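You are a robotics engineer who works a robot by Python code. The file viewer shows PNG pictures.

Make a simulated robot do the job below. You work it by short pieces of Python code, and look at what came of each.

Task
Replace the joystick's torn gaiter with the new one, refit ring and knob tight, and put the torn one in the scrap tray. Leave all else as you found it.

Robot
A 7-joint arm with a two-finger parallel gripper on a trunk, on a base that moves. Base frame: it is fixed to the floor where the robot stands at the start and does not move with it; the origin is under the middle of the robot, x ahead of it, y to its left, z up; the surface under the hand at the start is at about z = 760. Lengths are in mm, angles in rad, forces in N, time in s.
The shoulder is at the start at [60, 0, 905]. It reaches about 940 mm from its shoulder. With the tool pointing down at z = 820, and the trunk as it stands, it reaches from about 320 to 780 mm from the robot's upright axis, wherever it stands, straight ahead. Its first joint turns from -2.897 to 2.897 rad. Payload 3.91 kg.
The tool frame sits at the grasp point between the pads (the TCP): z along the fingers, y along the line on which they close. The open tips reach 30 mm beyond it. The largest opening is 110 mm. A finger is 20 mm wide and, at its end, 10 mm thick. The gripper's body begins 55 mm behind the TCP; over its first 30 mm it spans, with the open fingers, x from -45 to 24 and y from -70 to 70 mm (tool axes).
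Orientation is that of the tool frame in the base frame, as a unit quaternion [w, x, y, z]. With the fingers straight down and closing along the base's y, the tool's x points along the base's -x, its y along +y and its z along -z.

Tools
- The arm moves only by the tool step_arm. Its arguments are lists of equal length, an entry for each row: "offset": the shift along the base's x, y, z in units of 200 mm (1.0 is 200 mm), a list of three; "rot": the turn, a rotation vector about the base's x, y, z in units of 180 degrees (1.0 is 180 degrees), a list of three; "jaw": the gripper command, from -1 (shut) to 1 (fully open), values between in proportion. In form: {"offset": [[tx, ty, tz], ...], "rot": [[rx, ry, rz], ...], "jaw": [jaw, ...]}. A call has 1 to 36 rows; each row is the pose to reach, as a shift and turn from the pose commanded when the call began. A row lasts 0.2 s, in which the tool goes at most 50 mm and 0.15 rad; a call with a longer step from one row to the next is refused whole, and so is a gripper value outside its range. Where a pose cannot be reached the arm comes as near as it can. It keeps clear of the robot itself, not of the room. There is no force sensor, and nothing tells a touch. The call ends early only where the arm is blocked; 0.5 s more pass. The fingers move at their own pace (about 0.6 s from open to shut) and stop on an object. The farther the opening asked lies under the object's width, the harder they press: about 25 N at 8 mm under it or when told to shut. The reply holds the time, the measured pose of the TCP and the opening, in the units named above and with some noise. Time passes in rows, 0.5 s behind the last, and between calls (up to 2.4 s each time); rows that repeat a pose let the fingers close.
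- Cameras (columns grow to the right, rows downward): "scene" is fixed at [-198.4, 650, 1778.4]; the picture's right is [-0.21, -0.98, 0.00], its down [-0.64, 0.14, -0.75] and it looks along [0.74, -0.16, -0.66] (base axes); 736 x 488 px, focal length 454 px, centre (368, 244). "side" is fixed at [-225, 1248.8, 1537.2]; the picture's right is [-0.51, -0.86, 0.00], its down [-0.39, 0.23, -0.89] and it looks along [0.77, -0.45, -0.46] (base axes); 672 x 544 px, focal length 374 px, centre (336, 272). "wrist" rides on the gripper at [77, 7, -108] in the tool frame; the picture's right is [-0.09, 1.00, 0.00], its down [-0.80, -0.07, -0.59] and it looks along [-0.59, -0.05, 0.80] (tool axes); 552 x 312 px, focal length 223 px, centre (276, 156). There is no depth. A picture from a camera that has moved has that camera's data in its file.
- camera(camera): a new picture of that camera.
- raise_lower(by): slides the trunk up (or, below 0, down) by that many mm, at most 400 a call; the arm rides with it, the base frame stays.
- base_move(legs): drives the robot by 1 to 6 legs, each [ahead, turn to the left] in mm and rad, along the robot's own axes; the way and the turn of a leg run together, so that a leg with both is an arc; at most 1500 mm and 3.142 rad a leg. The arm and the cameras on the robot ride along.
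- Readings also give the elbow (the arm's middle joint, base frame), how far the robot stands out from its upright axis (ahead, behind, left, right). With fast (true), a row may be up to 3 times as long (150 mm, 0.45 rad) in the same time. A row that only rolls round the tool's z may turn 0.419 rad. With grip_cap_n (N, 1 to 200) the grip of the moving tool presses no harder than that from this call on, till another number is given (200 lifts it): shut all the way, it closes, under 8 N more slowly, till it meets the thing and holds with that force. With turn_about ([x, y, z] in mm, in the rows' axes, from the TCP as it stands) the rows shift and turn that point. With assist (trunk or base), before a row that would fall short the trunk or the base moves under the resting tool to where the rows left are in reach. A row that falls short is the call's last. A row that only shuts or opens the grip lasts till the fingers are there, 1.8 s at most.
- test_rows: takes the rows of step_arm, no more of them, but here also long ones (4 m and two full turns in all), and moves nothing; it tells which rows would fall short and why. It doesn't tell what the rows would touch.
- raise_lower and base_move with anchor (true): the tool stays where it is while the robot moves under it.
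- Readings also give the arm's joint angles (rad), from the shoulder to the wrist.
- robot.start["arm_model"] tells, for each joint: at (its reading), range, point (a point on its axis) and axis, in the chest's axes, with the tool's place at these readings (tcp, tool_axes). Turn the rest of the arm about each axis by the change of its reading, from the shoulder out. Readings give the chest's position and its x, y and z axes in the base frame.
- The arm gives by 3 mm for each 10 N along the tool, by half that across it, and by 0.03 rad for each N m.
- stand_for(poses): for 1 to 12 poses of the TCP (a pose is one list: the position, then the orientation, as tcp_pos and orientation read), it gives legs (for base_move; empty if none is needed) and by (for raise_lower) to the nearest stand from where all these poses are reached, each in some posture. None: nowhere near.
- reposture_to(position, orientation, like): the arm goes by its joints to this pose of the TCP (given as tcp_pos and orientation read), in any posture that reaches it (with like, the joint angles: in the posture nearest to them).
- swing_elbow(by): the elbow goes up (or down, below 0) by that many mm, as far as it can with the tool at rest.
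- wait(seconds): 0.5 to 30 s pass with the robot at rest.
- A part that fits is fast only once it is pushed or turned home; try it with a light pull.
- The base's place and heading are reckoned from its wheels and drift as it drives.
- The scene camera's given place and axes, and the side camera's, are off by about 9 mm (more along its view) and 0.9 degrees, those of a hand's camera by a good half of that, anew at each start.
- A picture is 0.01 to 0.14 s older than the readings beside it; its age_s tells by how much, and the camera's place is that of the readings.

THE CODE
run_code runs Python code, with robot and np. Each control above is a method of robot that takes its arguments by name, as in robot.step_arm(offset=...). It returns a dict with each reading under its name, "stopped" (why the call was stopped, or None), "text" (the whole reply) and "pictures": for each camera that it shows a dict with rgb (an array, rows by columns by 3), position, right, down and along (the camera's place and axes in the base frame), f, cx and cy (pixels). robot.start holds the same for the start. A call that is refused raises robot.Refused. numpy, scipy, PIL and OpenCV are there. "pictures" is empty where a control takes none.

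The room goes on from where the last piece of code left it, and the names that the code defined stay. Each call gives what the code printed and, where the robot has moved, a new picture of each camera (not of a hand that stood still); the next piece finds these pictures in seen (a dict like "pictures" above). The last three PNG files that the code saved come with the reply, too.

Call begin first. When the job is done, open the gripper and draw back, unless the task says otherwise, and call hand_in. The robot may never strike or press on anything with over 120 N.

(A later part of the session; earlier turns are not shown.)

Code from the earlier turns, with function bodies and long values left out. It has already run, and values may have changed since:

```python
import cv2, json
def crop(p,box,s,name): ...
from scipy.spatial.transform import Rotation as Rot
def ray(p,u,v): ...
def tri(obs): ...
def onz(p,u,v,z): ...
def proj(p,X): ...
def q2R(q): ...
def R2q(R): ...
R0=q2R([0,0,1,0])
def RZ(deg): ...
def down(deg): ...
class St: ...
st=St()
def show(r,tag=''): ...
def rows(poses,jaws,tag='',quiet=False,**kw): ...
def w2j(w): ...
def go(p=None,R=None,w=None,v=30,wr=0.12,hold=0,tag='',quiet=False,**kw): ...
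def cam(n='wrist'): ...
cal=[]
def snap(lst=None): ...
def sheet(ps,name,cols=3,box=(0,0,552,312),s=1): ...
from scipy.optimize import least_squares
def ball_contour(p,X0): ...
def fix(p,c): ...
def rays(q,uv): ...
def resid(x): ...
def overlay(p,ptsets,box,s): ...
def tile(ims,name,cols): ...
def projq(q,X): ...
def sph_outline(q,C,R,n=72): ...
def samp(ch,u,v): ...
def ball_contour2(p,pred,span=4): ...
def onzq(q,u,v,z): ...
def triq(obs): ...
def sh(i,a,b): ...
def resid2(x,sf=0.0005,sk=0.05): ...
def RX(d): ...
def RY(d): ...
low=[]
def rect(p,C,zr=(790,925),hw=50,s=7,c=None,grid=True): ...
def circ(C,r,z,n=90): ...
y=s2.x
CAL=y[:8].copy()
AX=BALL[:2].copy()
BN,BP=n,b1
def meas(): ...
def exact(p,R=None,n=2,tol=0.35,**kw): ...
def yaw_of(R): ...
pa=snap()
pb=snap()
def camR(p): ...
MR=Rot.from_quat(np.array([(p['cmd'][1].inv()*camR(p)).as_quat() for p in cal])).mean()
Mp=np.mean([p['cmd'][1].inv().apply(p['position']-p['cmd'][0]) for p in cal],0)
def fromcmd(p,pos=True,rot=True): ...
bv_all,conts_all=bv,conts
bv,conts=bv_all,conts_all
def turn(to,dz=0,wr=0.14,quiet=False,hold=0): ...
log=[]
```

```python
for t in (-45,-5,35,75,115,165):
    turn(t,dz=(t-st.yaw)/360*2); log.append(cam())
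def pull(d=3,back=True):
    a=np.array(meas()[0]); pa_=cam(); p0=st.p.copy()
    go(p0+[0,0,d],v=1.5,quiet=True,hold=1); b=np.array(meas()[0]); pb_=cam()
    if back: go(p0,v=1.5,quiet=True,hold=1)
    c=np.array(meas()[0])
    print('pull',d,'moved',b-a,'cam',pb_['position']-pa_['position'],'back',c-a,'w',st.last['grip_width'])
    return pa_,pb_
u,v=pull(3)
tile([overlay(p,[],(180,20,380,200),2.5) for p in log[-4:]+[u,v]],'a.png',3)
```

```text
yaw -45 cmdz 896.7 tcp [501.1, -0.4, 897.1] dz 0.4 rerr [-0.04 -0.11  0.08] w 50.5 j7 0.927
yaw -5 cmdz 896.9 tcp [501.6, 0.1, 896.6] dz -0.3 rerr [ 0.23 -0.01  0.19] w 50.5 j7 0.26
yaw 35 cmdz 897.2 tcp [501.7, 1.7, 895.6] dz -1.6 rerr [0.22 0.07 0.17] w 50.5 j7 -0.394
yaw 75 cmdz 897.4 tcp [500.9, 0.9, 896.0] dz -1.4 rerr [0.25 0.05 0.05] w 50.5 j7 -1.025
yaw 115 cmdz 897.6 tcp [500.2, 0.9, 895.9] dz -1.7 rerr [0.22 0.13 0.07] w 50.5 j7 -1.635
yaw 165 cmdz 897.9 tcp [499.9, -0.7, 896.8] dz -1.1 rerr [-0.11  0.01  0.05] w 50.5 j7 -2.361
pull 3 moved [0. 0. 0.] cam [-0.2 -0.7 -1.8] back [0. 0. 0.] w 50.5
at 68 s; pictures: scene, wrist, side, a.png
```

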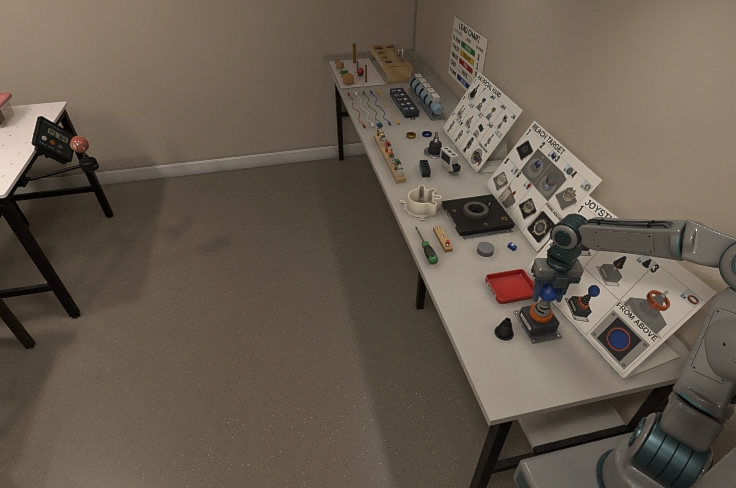

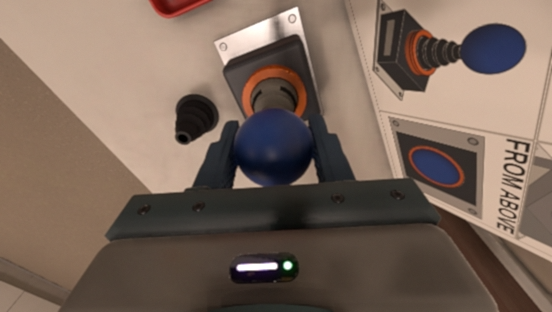

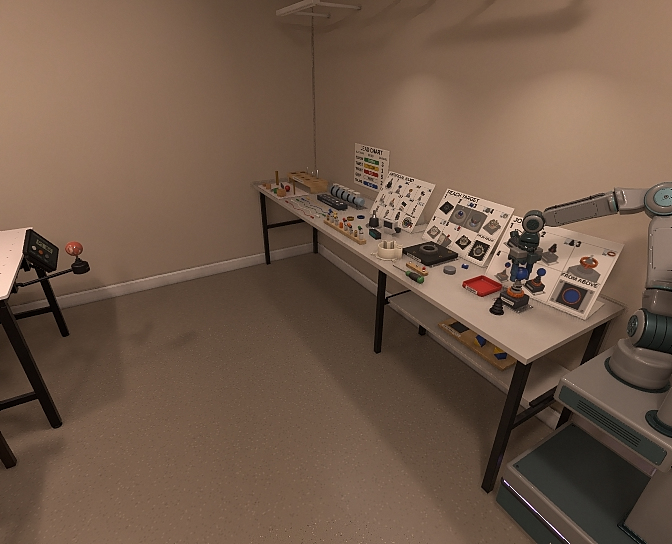

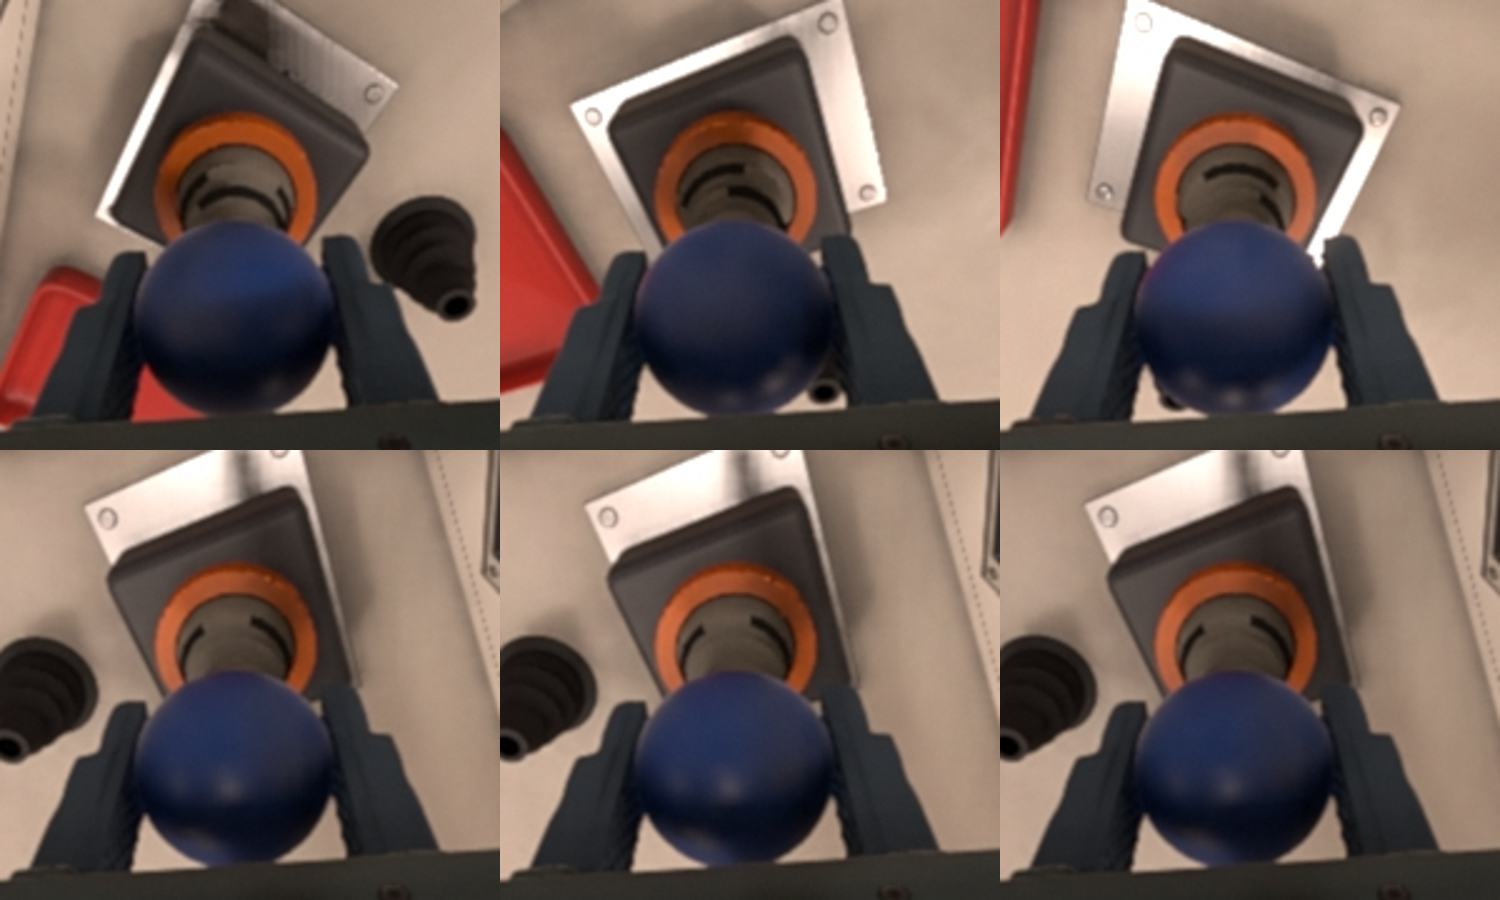

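```python
print(st.last['elbow'],st.last['joint angles'])
def jaw(w,hold=0,**kw):
    return go(w=w,hold=hold,quiet=True,**kw)
jaw(70,1)
turn(-155,wr=0.35,hold=1)
print(st.last['elbow'],st.last['joint angles'])
jaw(0,1); show(st.last)
for t in (-75,5):
    turn(t,dz=(t-st.yaw)/360*1.5); u,v=pull(3)
```

```text
[207.2, -145.3, 1226.3] [0.96, 0.531, 1.253, 1.916, -0.564, 1.119, -2.365]
yaw -155 cmdz 897.9 tcp [500.9, -0.2, 896.2] dz -1.7 rerr [-0.11 -0.02 -0.51] w 70.3 j7 2.763
[185.5, -14.4, 1264.6] [0.157, 0.248, 0.182, 1.915, -0.054, 0.986, 2.763]
 t 74.2 tcp [501.0, -0.7, 896.5] err [ 0.   -1.2  -1.38] rerr(deg) [-0.14  0.09  0.07] w 50.3 j [ 0.16  0.25  0.18  1.92 -0.05  0.98  2.75]  
yaw -75 cmdz 898.2 tcp [501.8, -0.2, 895.6] dz -2.6 rerr [-0.23 -0.11  0.27] w 50.3 j7 1.403
pull 3 moved [0. 0. 0.] cam [0.1 0.  0. ] back [0. 0. 0.] w 50.3
yaw 5 cmdz 898.5 tcp [501.6, 0.7, 897.9] dz -0.6 rerr [ 0.12 -0.11  0.39] w 50.3 j7 0.086
pull 3 moved [0. 0. 0.] cam [0.  0.  0.1] back [0. 0. 0.] w 50.3
at 85 s; pictures: scene, wrist, side
```

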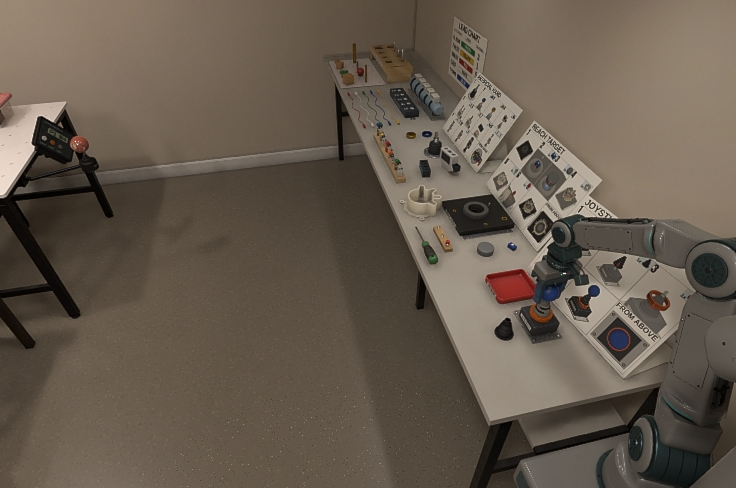

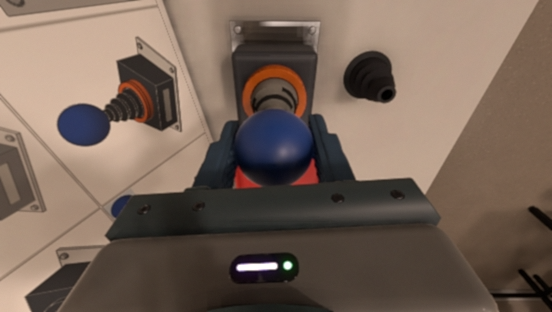

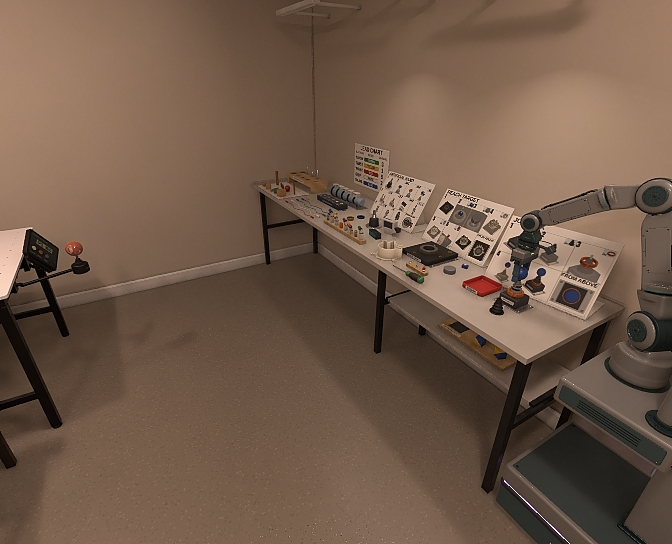

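```python
TZ=762.
def scene_pts(q,uv):
    d=rays(q,uv); o=q['position']
    t=np.where(d[:,2]<-0.05,(TZ-o[2])/np.minimum(d[:,2],-0.05),1e9)
    tb=((BP-o)@BN)/(d@BN); tb=np.where(tb>0,tb,1e9); t=np.minimum(t,tb)
    th=(807-o[2])/np.minimum(d[:,2],-0.05); Xh=o+d*th[:,None]
    hit=(np.abs(Xh[:,0]-AX[0])<42)&(np.abs(Xh[:,1]-AX[1])<42); t=np.where(hit,th,t)
    X=o+d*t[:,None]
    ok=(X[:,0]>290)&(X[:,0]<720)&(X[:,1]<220)&(X[:,2]<1000)
    return X,ok
def motion(a,b,excl=None):
    ga=cv2.cvtColor(a['rgb'],cv2.COLOR_RGB2GRAY); gb=cv2.cvtColor(b['rgb'],cv2.COLOR_RGB2GRAY)
    m=np.zeros(ga.shape,np.uint8); m[4:172,4:-4]=255; m[100:,180:370]=0
    if excl is not None: m[excl[1]:excl[3],excl[0]:excl[2]]=0
    pa_=cv2.goodFeaturesToTrack(ga,250,0.01,4,mask=m)
    gb2=np.clip(gb*(ga[m>0].mean()/gb[m>0].mean()),0,255).astype(np.uint8)
    pb_,s_,e=cv2.calcOpticalFlowPyrLK(ga,gb2,pa_,None,winSize=(11,11),maxLevel=2,criteria=(3,50,0.001))
    ua,ub=pa_[:,0]+0.5,pb_[:,0]+0.5; q=fix(a,CAL); X,ok=scene_pts(q,ua); ok&=s_[:,0]>0
    c0=q['position']-0
    Rt=camR(a)*MR.inv(); tcp=np.array(a['position'])-Rt.apply(Mp)
    def f(z):
        Rr=Rot.from_rotvec(z[3:]); q2=dict(q); q2['position']=tcp+z[:3]+Rr.apply(c0-tcp)
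        for k in('right','down','along'): q2[k]=Rr.apply(q[k])
        return np.r_[(projq(q2,X[ok])-ub[ok]).ravel(),z[3:5]/0.01]
    s=least_squares(f,np.zeros(6),loss='soft_l1',f_scale=0.15,x_scale='jac')
    return s.x[:3],np.degrees(s.x[3:]),int(ok.sum()),round(float(np.median(np.abs(s.fun))),2)
print('pull',motion(u,v))
turn(-5,hold=1); w_=snap()
print('vs stroke1',motion(log[6],w_))
```

```text
pull (array([-0.02,  0.05,  0.01]), array([-0.02, -0.01, -0.01]), 151, 0.02)
yaw -5 cmdz 898.5 tcp [501.6, 0.6, 897.9] dz -0.6 rerr [-0.01 -0.34  0.3 ] w 50.3 j7 0.244
vs stroke1 (array([-0.35, -0.08,  1.21]), array([-0.03, -0.1 ,  0.24]), 150, 0.09)
at 86 s; pictures: scene, wrist, side
```

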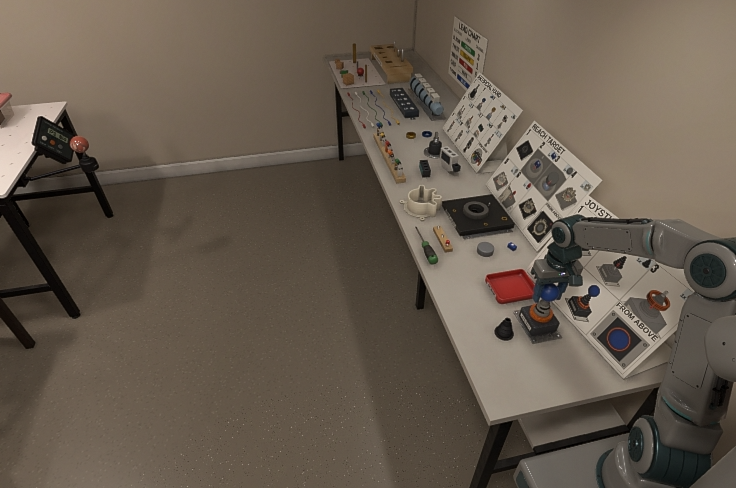

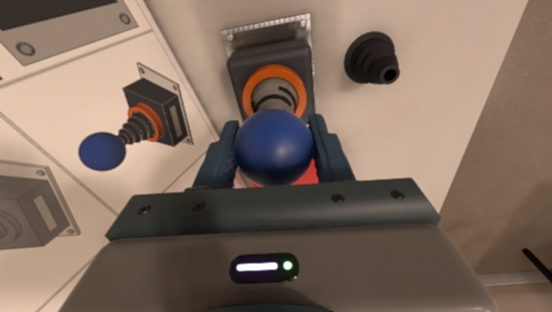

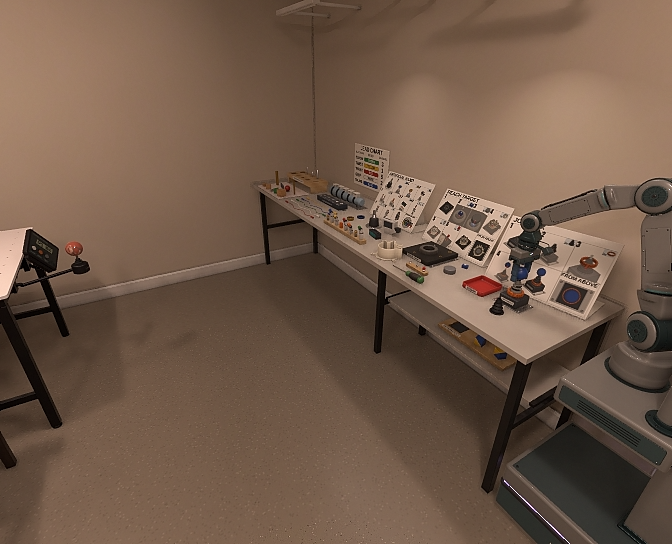

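```python
tot=470.
def pullv(d=3,excl=None):
    a=snap(); p0=st.p.copy(); z0=st.last['tcp_pos'][2]
    go(p0+[0,0,d],v=1.5,quiet=True,hold=1); b=cam(); z1=st.last['tcp_pos'][2]
    m=motion(a,b,excl); print('   pull',d,'vision',m[0],m[1],m[2:],'read %.1f'%(z1-z0),'w',st.last['grip_width'])
    if m[0][2]<0.5*d: go(p0,v=3,quiet=True)
    return m[0][2]>=0.5*d
free=False
for t in (65,140):
    d=t-st.yaw; turn(t,dz=d/360*1.3); tot+=d; free=pullv()
    if free: break
if not free:
    jaw(70,1); turn(-155,wr=0.35,hold=1); jaw(0,1)
    for t in (-80,-5,65,140):
        d=t-st.yaw; turn(t,dz=d/360*1.3); tot+=d; free=pullv()
        if free: break
print(free,tot)
```

```text
yaw 65 cmdz 898.8 tcp [503.3, 0.1, 896.3] dz -2.5 rerr [ 0.22 -0.13  0.25] w 50.3 j7 -0.881
   pull 3 vision [-0.   -0.01  0.04] [0.01 0.01 0.01] (100, 0.03) read 0.0 w 50.3
yaw 140 cmdz 899.1 tcp [500.4, 1.3, 898.2] dz -0.9 rerr [-0.11  0.04  0.12] w 50.3 j7 -2.009
   pull 3 vision [-0.04  0.01  0.01] [0.   0.01 0.01] (115, 0.04) read 0.0 w 50.3
yaw -155 cmdz 899.1 tcp [500.5, 0.2, 897.3] dz -1.8 rerr [ 0.    0.   -0.04] w 70.2 j7 2.745
yaw -80 cmdz 899.3 tcp [500.8, 0.1, 897.5] dz -1.8 rerr [-0.09  0.07 -0.02] w 49.8 j7 1.497
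   pull 3 vision [-0.05 -0.09 -0.08] [ 0.03 -0.01  0.01] (92, 0.05) read 0.0 w 49.8
yaw -5 cmdz 899.6 tcp [501.6, 0.3, 898.1] dz -1.5 rerr [-0.   -0.11  0.07] w 49.8 j7 0.258
   pull 3 vision [-0.06 -0.02 -0.02] [ 0.   -0.    0.02] (152, 0.03) read 0.0 w 49.8
yaw 65 cmdz 899.9 tcp [501.3, 0.7, 898.4] dz -1.5 rerr [ 0.06 -0.1   0.09] w 49.8 j7 -0.876
   pull 3 vision [-0.02  0.01  0.07] [-0.01  0.02  0.01] (107, 0.02) read 0.0 w 49.8
yaw 140 cmdz 900.1 tcp [500.5, 1.3, 897.9] dz -2.2 rerr [0.15 0.07 0.12] w 49.8 j7 -2.023
   pull 3 vision [-0.05 -0.12 -0.01] [ 0.05  0.02 -0.02] (138, 0.08) read 0.0 w 49.7
False 910.0
at 115 s; pictures: scene, wrist, side
```

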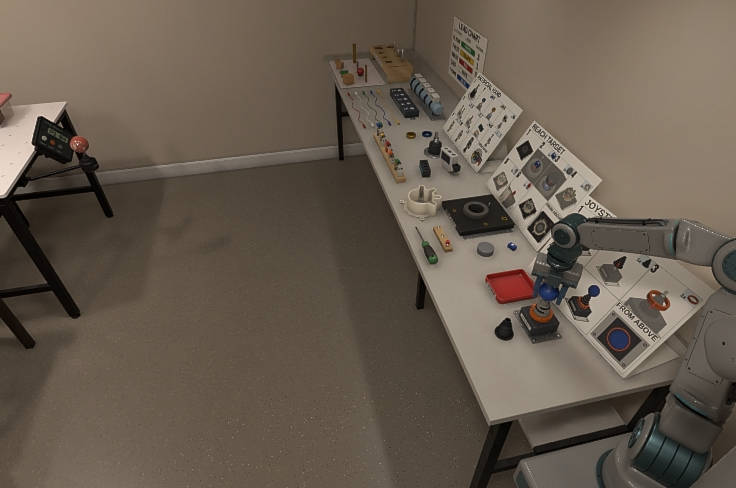

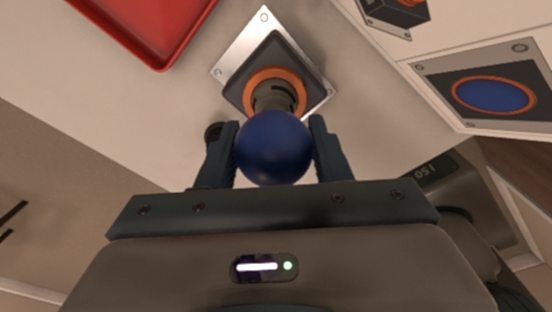

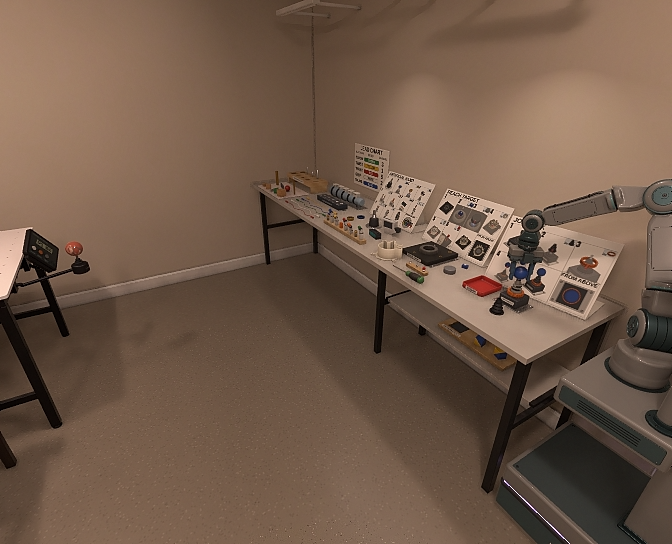

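```python
jaw(70,1); zg=st.p[2]
pullv()
go([501,0.5,zg+3],quiet=True); turn(-90,wr=0.35,hold=1)
jaw(110)
go([501,0.5,965],quiet=True)
go([501,90,1000],RX(-60)*down(-90),quiet=True)
go([501,65,895],v=20)
p=snap(low)
tile([rect(low[0],AX),rect(p,AX)],'a.png',2)
```

```text
pull 3 vision [-0.03  0.23  3.19] [0.03 0.06 0.01] (87, 0.11) read 4.0 w 69.7
yaw -90 cmdz 903.1 tcp [500.4, -0.3, 901.7] dz -1.4 rerr [ 0.    0.   -0.16] w 69.7 j7 1.655
 t 126.3 tcp [500.4, 63.7, 894.9] err [-0.6 -1.3 -0.1] rerr(deg) [ 0.09  0.02 -0.29] w 109.8 j [-0.25  0.55  0.34  1.81 -0.96  1.64  2.55]
at 127 s; pictures: scene, wrist, side, a.png
```

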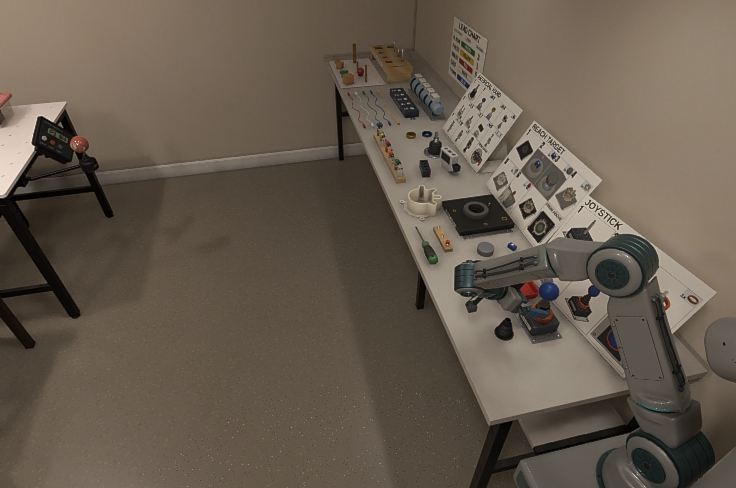

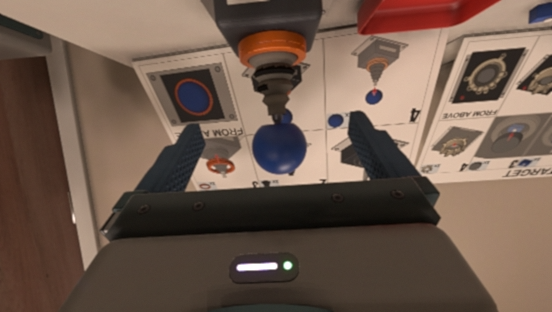

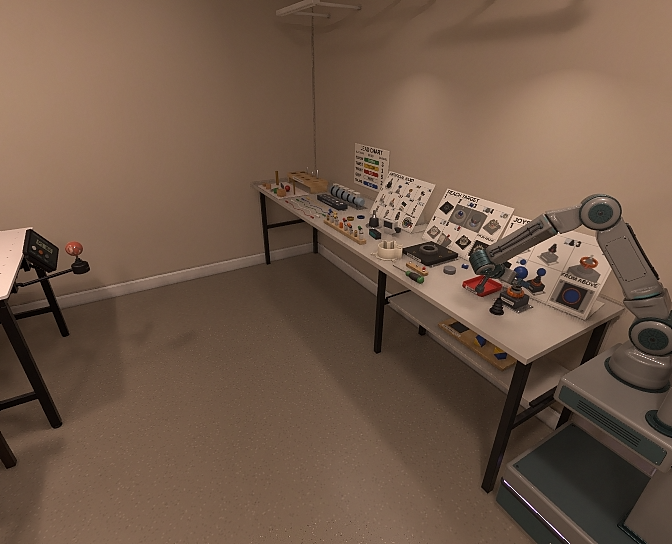

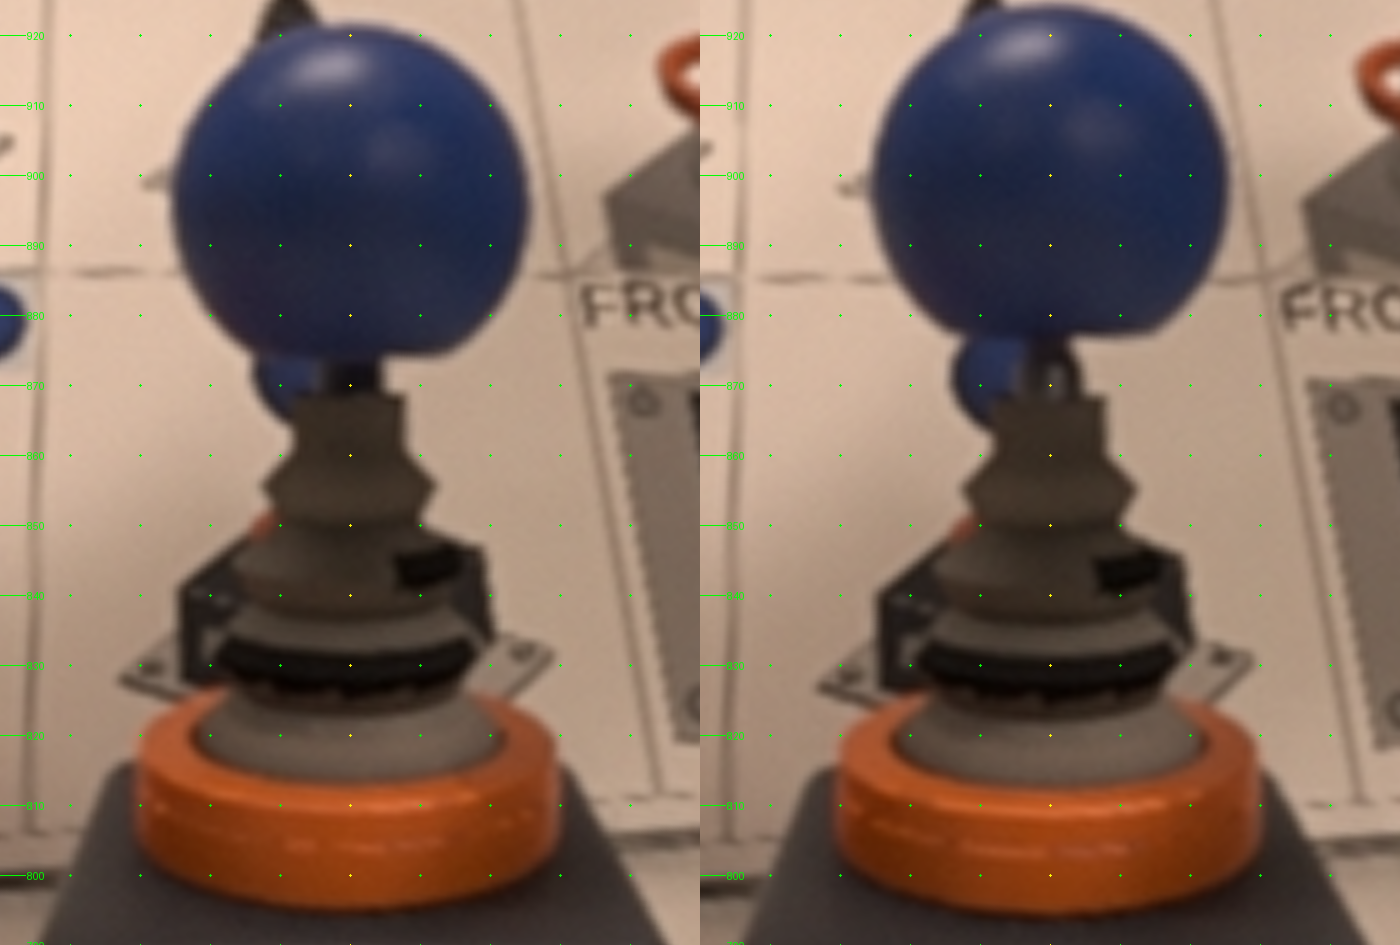

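```python
go([500,165,895],v=25,quiet=True); go([500,165,845],v=20)
png=snap()
# top hole of the new gaiter from earlier views
obs=[sh(1,614,70),sh(3,357,290),sh(5,1270,484),sh(6,159,754),sh(7,786,739),sh(8,1319,700),sh(9,291,922)]
X,res=triq([(fix(cal[i],CAL),a,b) for i,a,b in obs]); print(X,res)
NG=X.copy()
rect(png,NG,zr=(745,835),hw=40,s=9).save('a.png')
go([500,165,950],quiet=True)
go([501,0.5,965],down(-155),quiet=True); st.yaw=-155.
go([501,0.5,925],w=75,quiet=True); go([501,0.5,899.5],v=12,hold=1)
```

```text
t 129.1 tcp [498.4, 163.8, 842.4] err [-1.6 -1.2 -2.6] rerr(deg) [-0.09  0.06 -0.22] w 109.8 j [-0.45  0.75  0.3   1.62 -0.88  1.71  2.65]  
[494.96 105.31 814.17] [0.49 1.65 1.   0.7  0.51 1.47 1.45]
 t 135.7 tcp [499.8, -0.5, 898.2] err [-1.2 -1.  -1.3] rerr(deg) [ 0.02 -0.11 -0.04] w 74.5 j [ 0.04  0.24  0.04  1.91 -0.01  0.99  2.72]
at 136 s; pictures: scene, wrist, side, a.png
```

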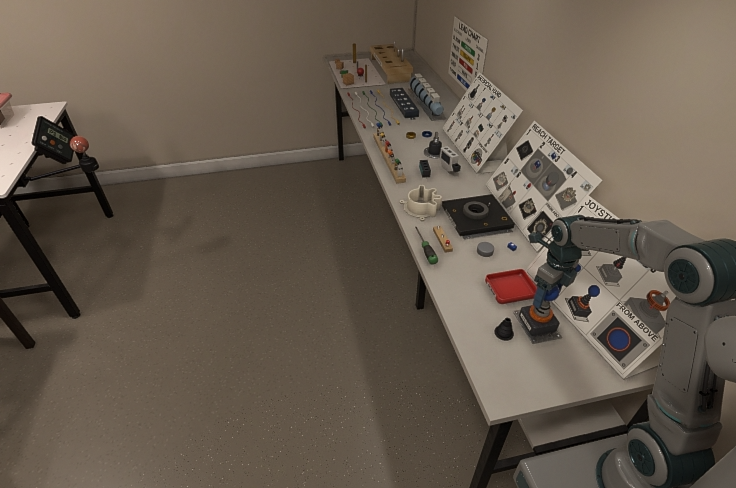

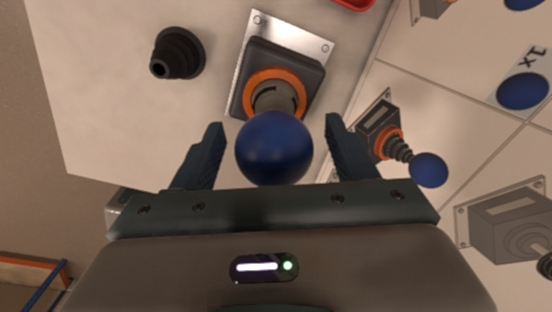

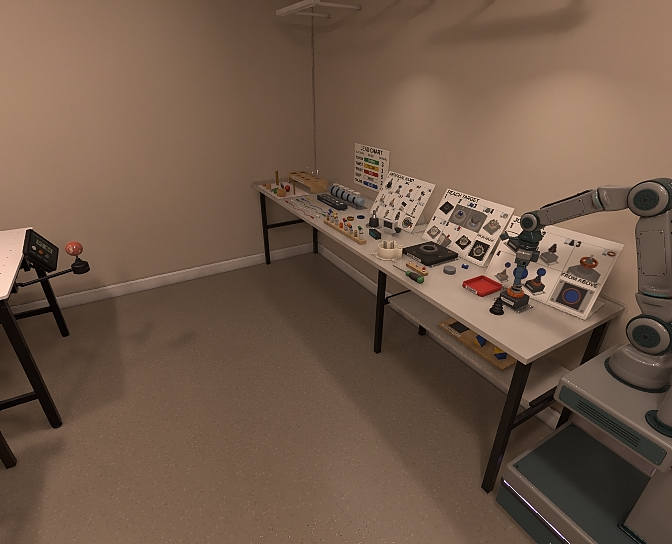

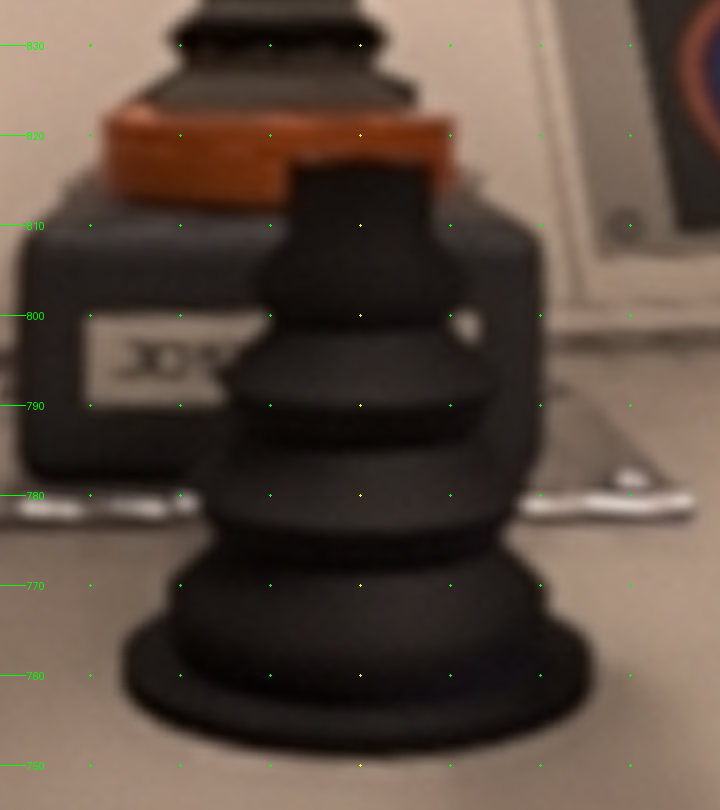

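```python
jaw(0,1); free=False
for k in range(2):
    for t in (-80,-5,65,140):
        d=t-st.yaw; turn(t,dz=d/360*1.25); tot+=d; free=pullv()
        if free: break
    if free: break
    jaw(70,1); turn(-155,wr=0.35,hold=1); jaw(0,1)
print(free,tot)
```

```text
yaw -80 cmdz 899.8 tcp [499.9, -0.7, 898.6] dz -1.2 rerr [-0.07 -0.09  0.14] w 49.0 j7 1.461
   pull 3 vision [-0.02 -0.03 -0.01] [-0.01  0.04 -0.05] (90, 0.05) read 0.0 w 49.0
yaw -5 cmdz 900.0 tcp [501.3, 0.5, 898.1] dz -1.9 rerr [ 0.    0.   -0.04] w 49.0 j7 0.204
   pull 3 vision [-0.    0.02  0.02] [-0.02  0.01 -0.01] (142, 0.02) read 0.0 w 49.0
yaw 65 cmdz 900.3 tcp [501.2, 0.7, 898.3] dz -2.0 rerr [ 0.06 -0.1   0.25] w 49.0 j7 -0.946
   pull 3 vision [ 0.04 -0.01  0.03] [0.02 0.03 0.02] (108, 0.04) read 0.0 w 49.0
yaw 140 cmdz 900.5 tcp [501.1, 0.6, 898.6] dz -1.9 rerr [-0.   -0.    0.01] w 49.0 j7 -2.136
   pull 3 vision [-0.01  0.05  0.01] [-0.02  0.02  0.02] (102, 0.03) read 0.0 w 49.0
yaw -155 cmdz 900.5 tcp [500.2, 0.6, 899.3] dz -1.2 rerr [-0.19  0.31 -0.29] w 70.0 j7 2.719
yaw -80 cmdz 900.8 tcp [501.1, -0.4, 900.8] dz 0.0 rerr [ 0.01 -0.16 -0.02] w 49.5 j7 1.459
   pull 3 vision [ 0.03 -0.12 -0.04] [ 0.05 -0.    0.06] (93, 0.08) read 0.1 w 49.5
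yaw -5 cmdz 901.0 tcp [501.6, 0.1, 901.1] dz 0.1 rerr [ 0.11 -0.12 -0.04] w 49.5 j7 0.211
   pull 3 vision [-0.03 -0.04 -0.02] [0.   0.01 0.02] (151, 0.03) read 0.0 w 49.5
yaw 65 cmdz 901.3 tcp [501.5, 1.1, 901.1] dz -0.2 rerr [ 0.06 -0.1   0.35] w 49.5 j7 -0.955
   pull 3 vision [-0.04  0.03  0.07] [ 0.01  0.03 -0.  ] (106, 0.04) read 0.1 w 49.5
yaw 140 cmdz 901.5 tcp [498.7, 0.7, 901.1] dz -0.4 rerr [-0.18  0.19  0.01] w 49.5 j7 -2.142
   pull 3 vision [-0.09 -0.35  1.94] [ 0.02  0.09 -0.04] (113, 0.11) read 0.5 w 49.5
True 1500.0
at 174 s; pictures: scene, wrist, side
```

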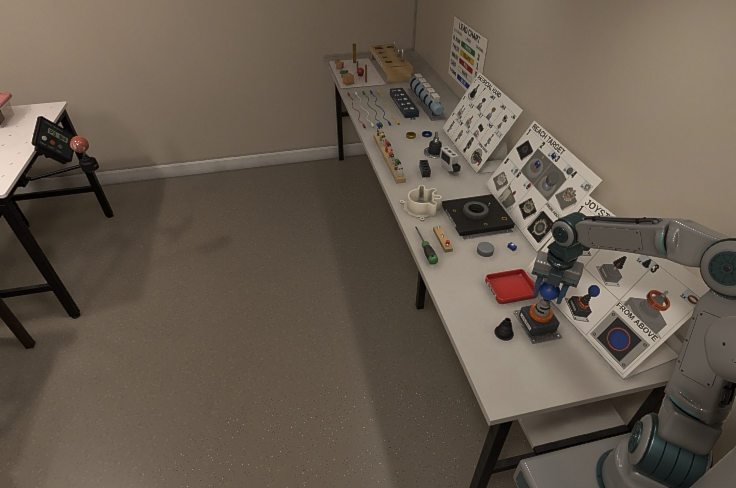

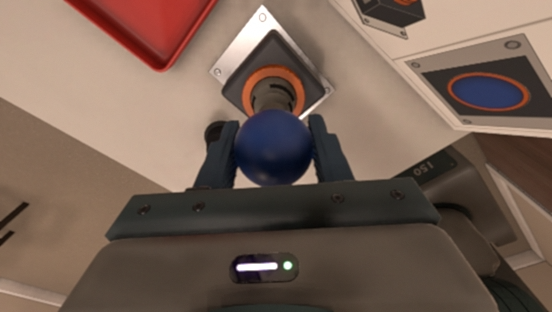

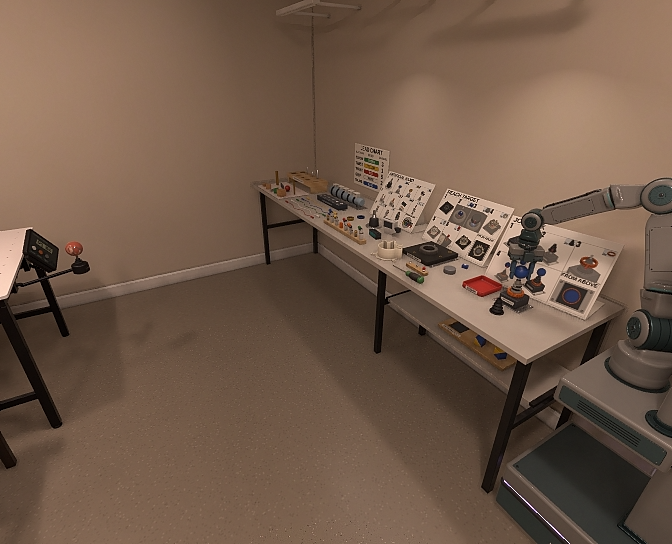

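```python
kref=[snap()]
for i in range(5):
    go(st.p+[0,0,3],v=1.5,quiet=True,hold=1); kref.append(snap()); m=motion(kref[-2],kref[-1]); print(st.p[2],m,st.last['grip_width'])
    if m[0][2]<1.0: break
sheet(kref,'a.png',3,(180,20,380,200),2.5)
```

```text
907.5486111111109 (array([ 0.28, -0.2 ,  4.09]), array([-0.01,  0.  , -0.06]), 135, 0.16) 49.5
910.5486111111109 (array([0.11, 0.14, 2.77]), array([0.06, 0.03, 0.  ]), 96, 0.08) 49.5
913.5486111111109 (array([0.19, 0.  , 2.79]), array([ 0.01, -0.02, -0.03]), 108, 0.14) 49.5
916.5486111111109 (array([ 0.09, -0.02,  3.74]), array([ 0.05,  0.01, -0.03]), 90, 0.1) 49.5
919.5486111111109 (array([0.17, 0.14, 2.65]), array([ 0.01,  0.03, -0.02]), 94, 0.09) 49.5
at 181 s; pictures: scene, wrist, side, a.png
```

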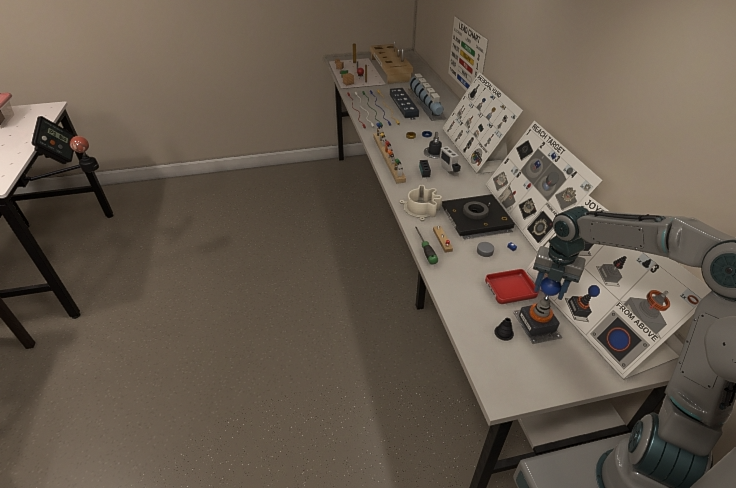

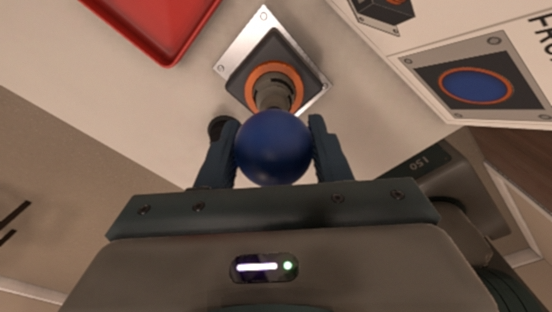

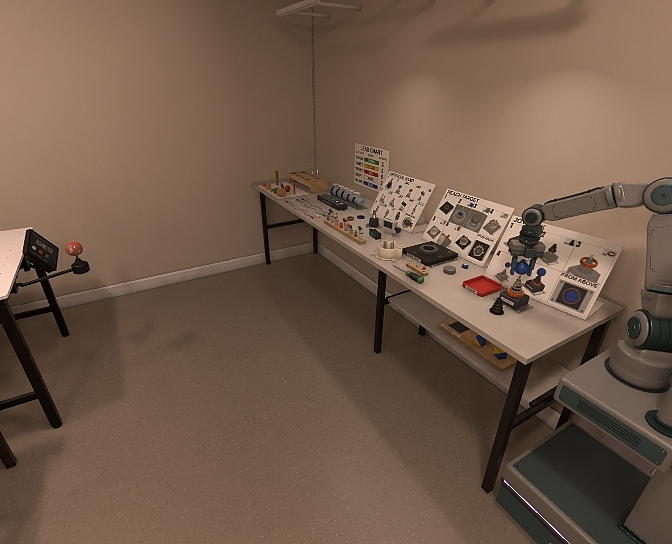

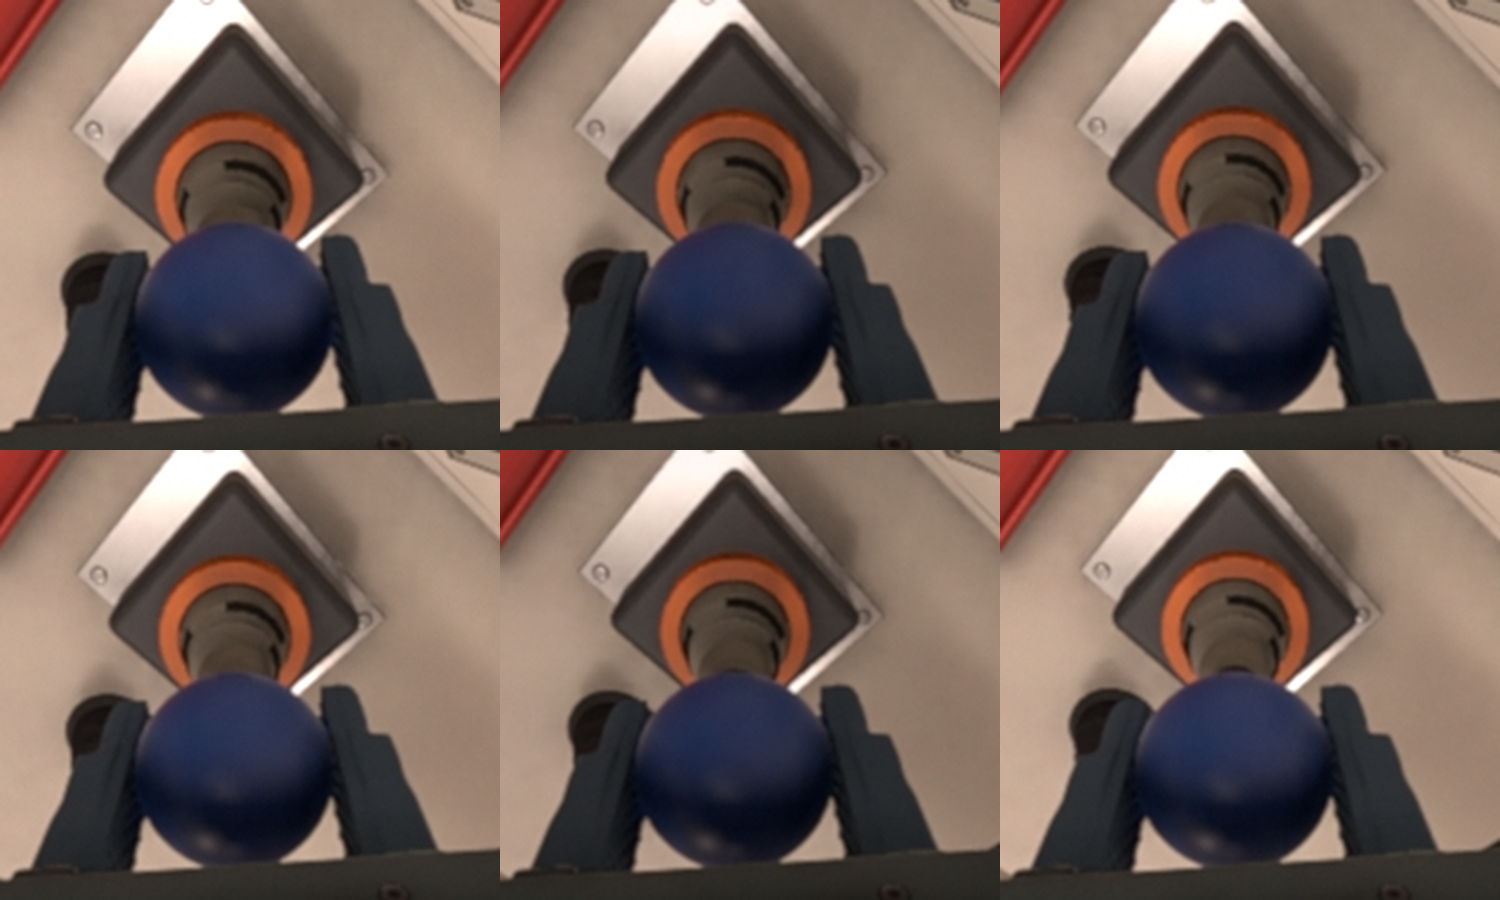

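```python
go([501,0.5,904.5],v=2,quiet=True,hold=1); a=snap(); print(motion(kref[0],a))
go([501,0.5,900.0],v=1.5,quiet=True,hold=1); b=snap(); print(motion(a,b))
turn(10,dz=-0.4,wr=0.1)
go(st.p+[0,0,1.4],quiet=True)
print('free?',pullv())
```

```text
(array([-0.04,  0.09,  1.61]), array([-0.01,  0.01, -0.05]), 135, 0.14)
(array([ 0.3 ,  0.56, -3.79]), array([ 0.07, -0.14,  0.01]), 112, 0.14)
yaw 10 cmdz 899.6 tcp [501.4, 0.5, 901.0] dz 1.4 rerr [ 0.12 -0.1   0.1 ] w 49.5 j7 -0.056
   pull 3 vision [-0.04 -0.01  0.05] [-0.01  0.03 -0.01] (173, 0.07) read 0.0 w 49.5
free? False
at 191 s; pictures: scene, wrist, side
```

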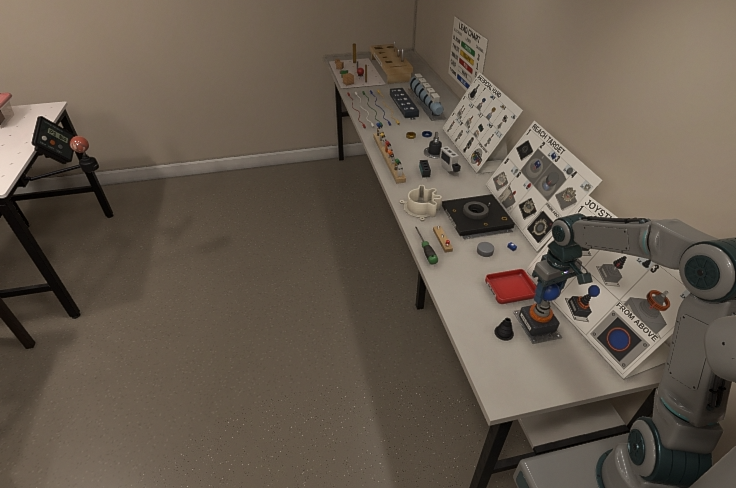

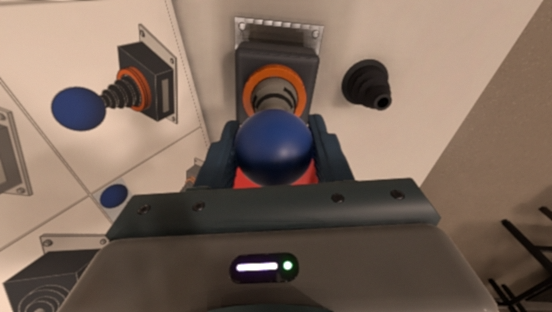

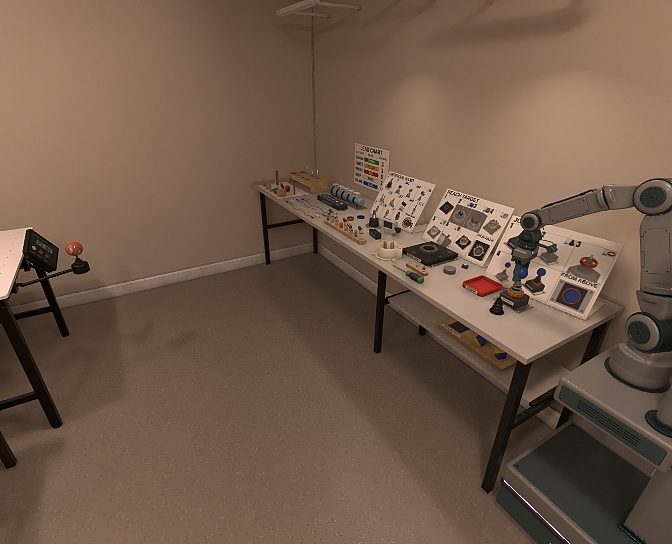

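```python
jaw(70,1); go([501,0.5,914],quiet=True); turn(-150,wr=0.35,hold=1); jaw(0,1); show(st.last)
for t in (-90,-50,-10,20):
    d=t-st.yaw; turn(t,dz=d/360*1.25); free=pullv()
    if free: break
if free:
    kref=[snap()]
    for i in range(5):
        go(st.p+[0,0,3],v=1.5,quiet=True,hold=1); kref.append(snap()); m=motion(kref[-2],kref[-1]); print(st.p[2],m,st.last['grip_width'])
        if m[0][2]<1.0: break
    KYAW=st.yaw
```

```text
yaw -150 cmdz 914.0 tcp [500.7, -0.3, 913.2] dz -0.8 rerr [ 0.19  0.17 -0.34] w 69.4 j7 2.639
 t 195.8 tcp [500.8, -0.6, 913.3] err [-0.2 -1.1 -0.7] rerr(deg) [ 0.16  0.28 -0.09] w 49.8 j [ 0.06  0.23  0.07  1.89 -0.02  1.03  2.63]  
yaw -90 cmdz 914.2 tcp [501.1, -0.7, 913.5] dz -0.7 rerr [-0.08  0.08  0.24] w 49.8 j7 1.628
   pull 3 vision [ 0.03 -0.11 -0.14] [ 0.02 -0.    0.  ] (100, 0.05) read 0.0 w 49.8
yaw -50 cmdz 914.3 tcp [501.2, 0.3, 913.4] dz -0.9 rerr [-0.36  0.04  0.2 ] w 49.8 j7 0.953
   pull 3 vision [-0.02  0.03  0.06] [-0.01  0.    0.  ] (84, 0.04) read 0.0 w 49.8
yaw -10 cmdz 914.5 tcp [501.0, 0.6, 913.5] dz -1.0 rerr [-0.11  0.01  0.36] w 49.8 j7 0.274
   pull 3 vision [-0.06 -0.13  1.45] [ 0.04 -0.    0.01] (147, 0.07) read 2.2 w 49.8
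yaw 20 cmdz 914.6 tcp [500.7, 1.2, 913.9] dz -0.7 rerr [-0.02  0.11  0.04] w 49.8 j7 -0.208
   pull 3 vision [-0.09 -0.37  2.64] [ 0.04  0.   -0.06] (234, 0.11) read 2.4 w 49.8
920.5902777777778 (array([-0.1 , -0.41,  2.38]), array([ 0.06,  0.02, -0.01]), 221, 0.11) 49.8
923.5902777777778 (array([ 0.09, -0.36,  2.58]), array([-0.01,  0.03,  0.02]), 233, 0.11) 49.8
926.5902777777778 (array([0.08, 0.32, 3.65]), array([-0.05,  0.01, -0.01]), 216, 0.15) 49.8
929.5902777777778 (array([-0.12,  0.03,  2.15]), array([-0.03, -0.06,  0.04]), 208, 0.09) 49.8
932.5902777777778 (array([-0.99,  0.11,  2.65]), array([ 0.04, -0.1 ,  0.08]), 218, 0.11) 49.8
at 215 s; pictures: scene, wrist, side
```

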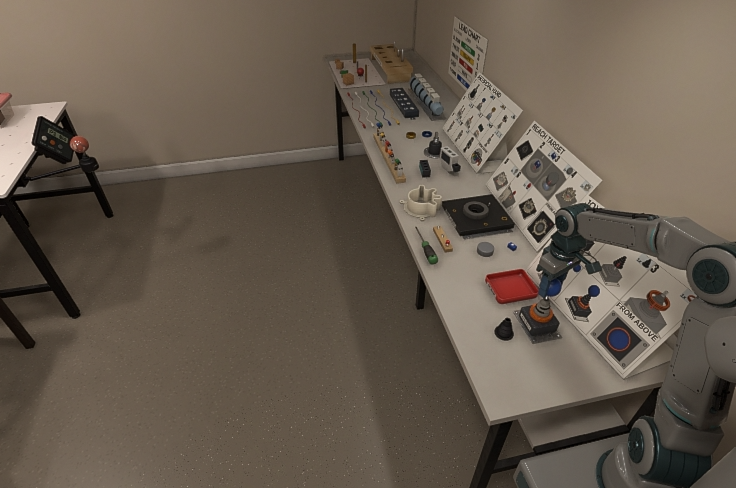

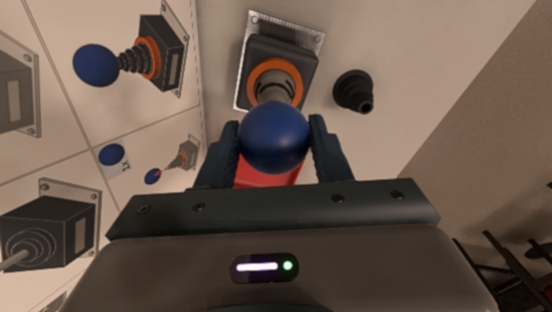

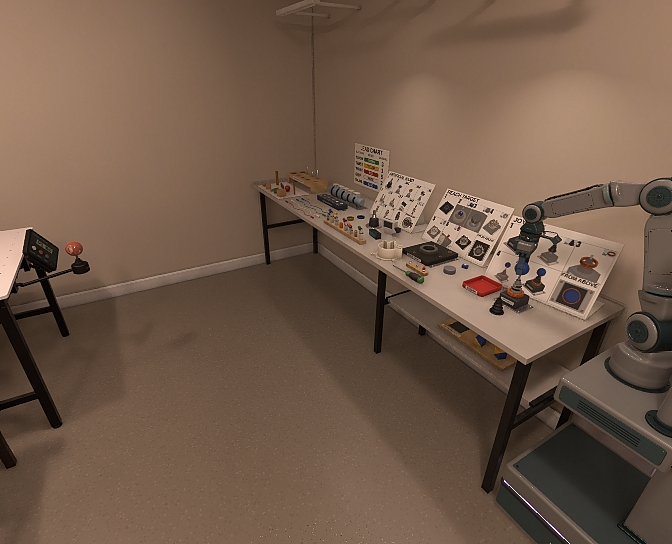

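```python
go([501,0.5,965],v=15,quiet=True); khold=snap()
go([405,130,965],quiet=True); go([405,130,830],quiet=True); go([405,130,803],v=8,hold=1)
for i in range(7):
    go(st.p+[0,0,-2],v=1,quiet=True,hold=1); r=st.last; print(st.p[2],r['tcp_pos'],round(r['tcp_pos'][2]-st.p[2],1),r['grip_width'])
    if r['tcp_pos'][2]-st.p[2]>2.0: break
p=snap(); tile([overlay(x_,[],(180,40,380,200),3) for x_ in (khold,p)],'a.png',2)
```

```text
t 220.5 tcp [403.7, 129.5, 801.6] err [-1.3 -0.5 -1.4] rerr(deg) [-0.13  0.09 -0.08] w 49.8 j [ 0.16  0.28  0.59  2.26 -0.26  0.66  0.27]  
801.0 [404.1, 128.3, 799.6] -1.4 49.8
799.0 [405.0, 129.8, 798.6] -0.4 49.8
797.0 [401.8, 130.0, 797.6] 0.6 49.8
795.0 [403.6, 130.1, 797.0] 2.0 49.8
793.0 [403.6, 130.1, 797.0] 4.0 49.8
at 225 s; pictures: scene, wrist, side, a.png
```

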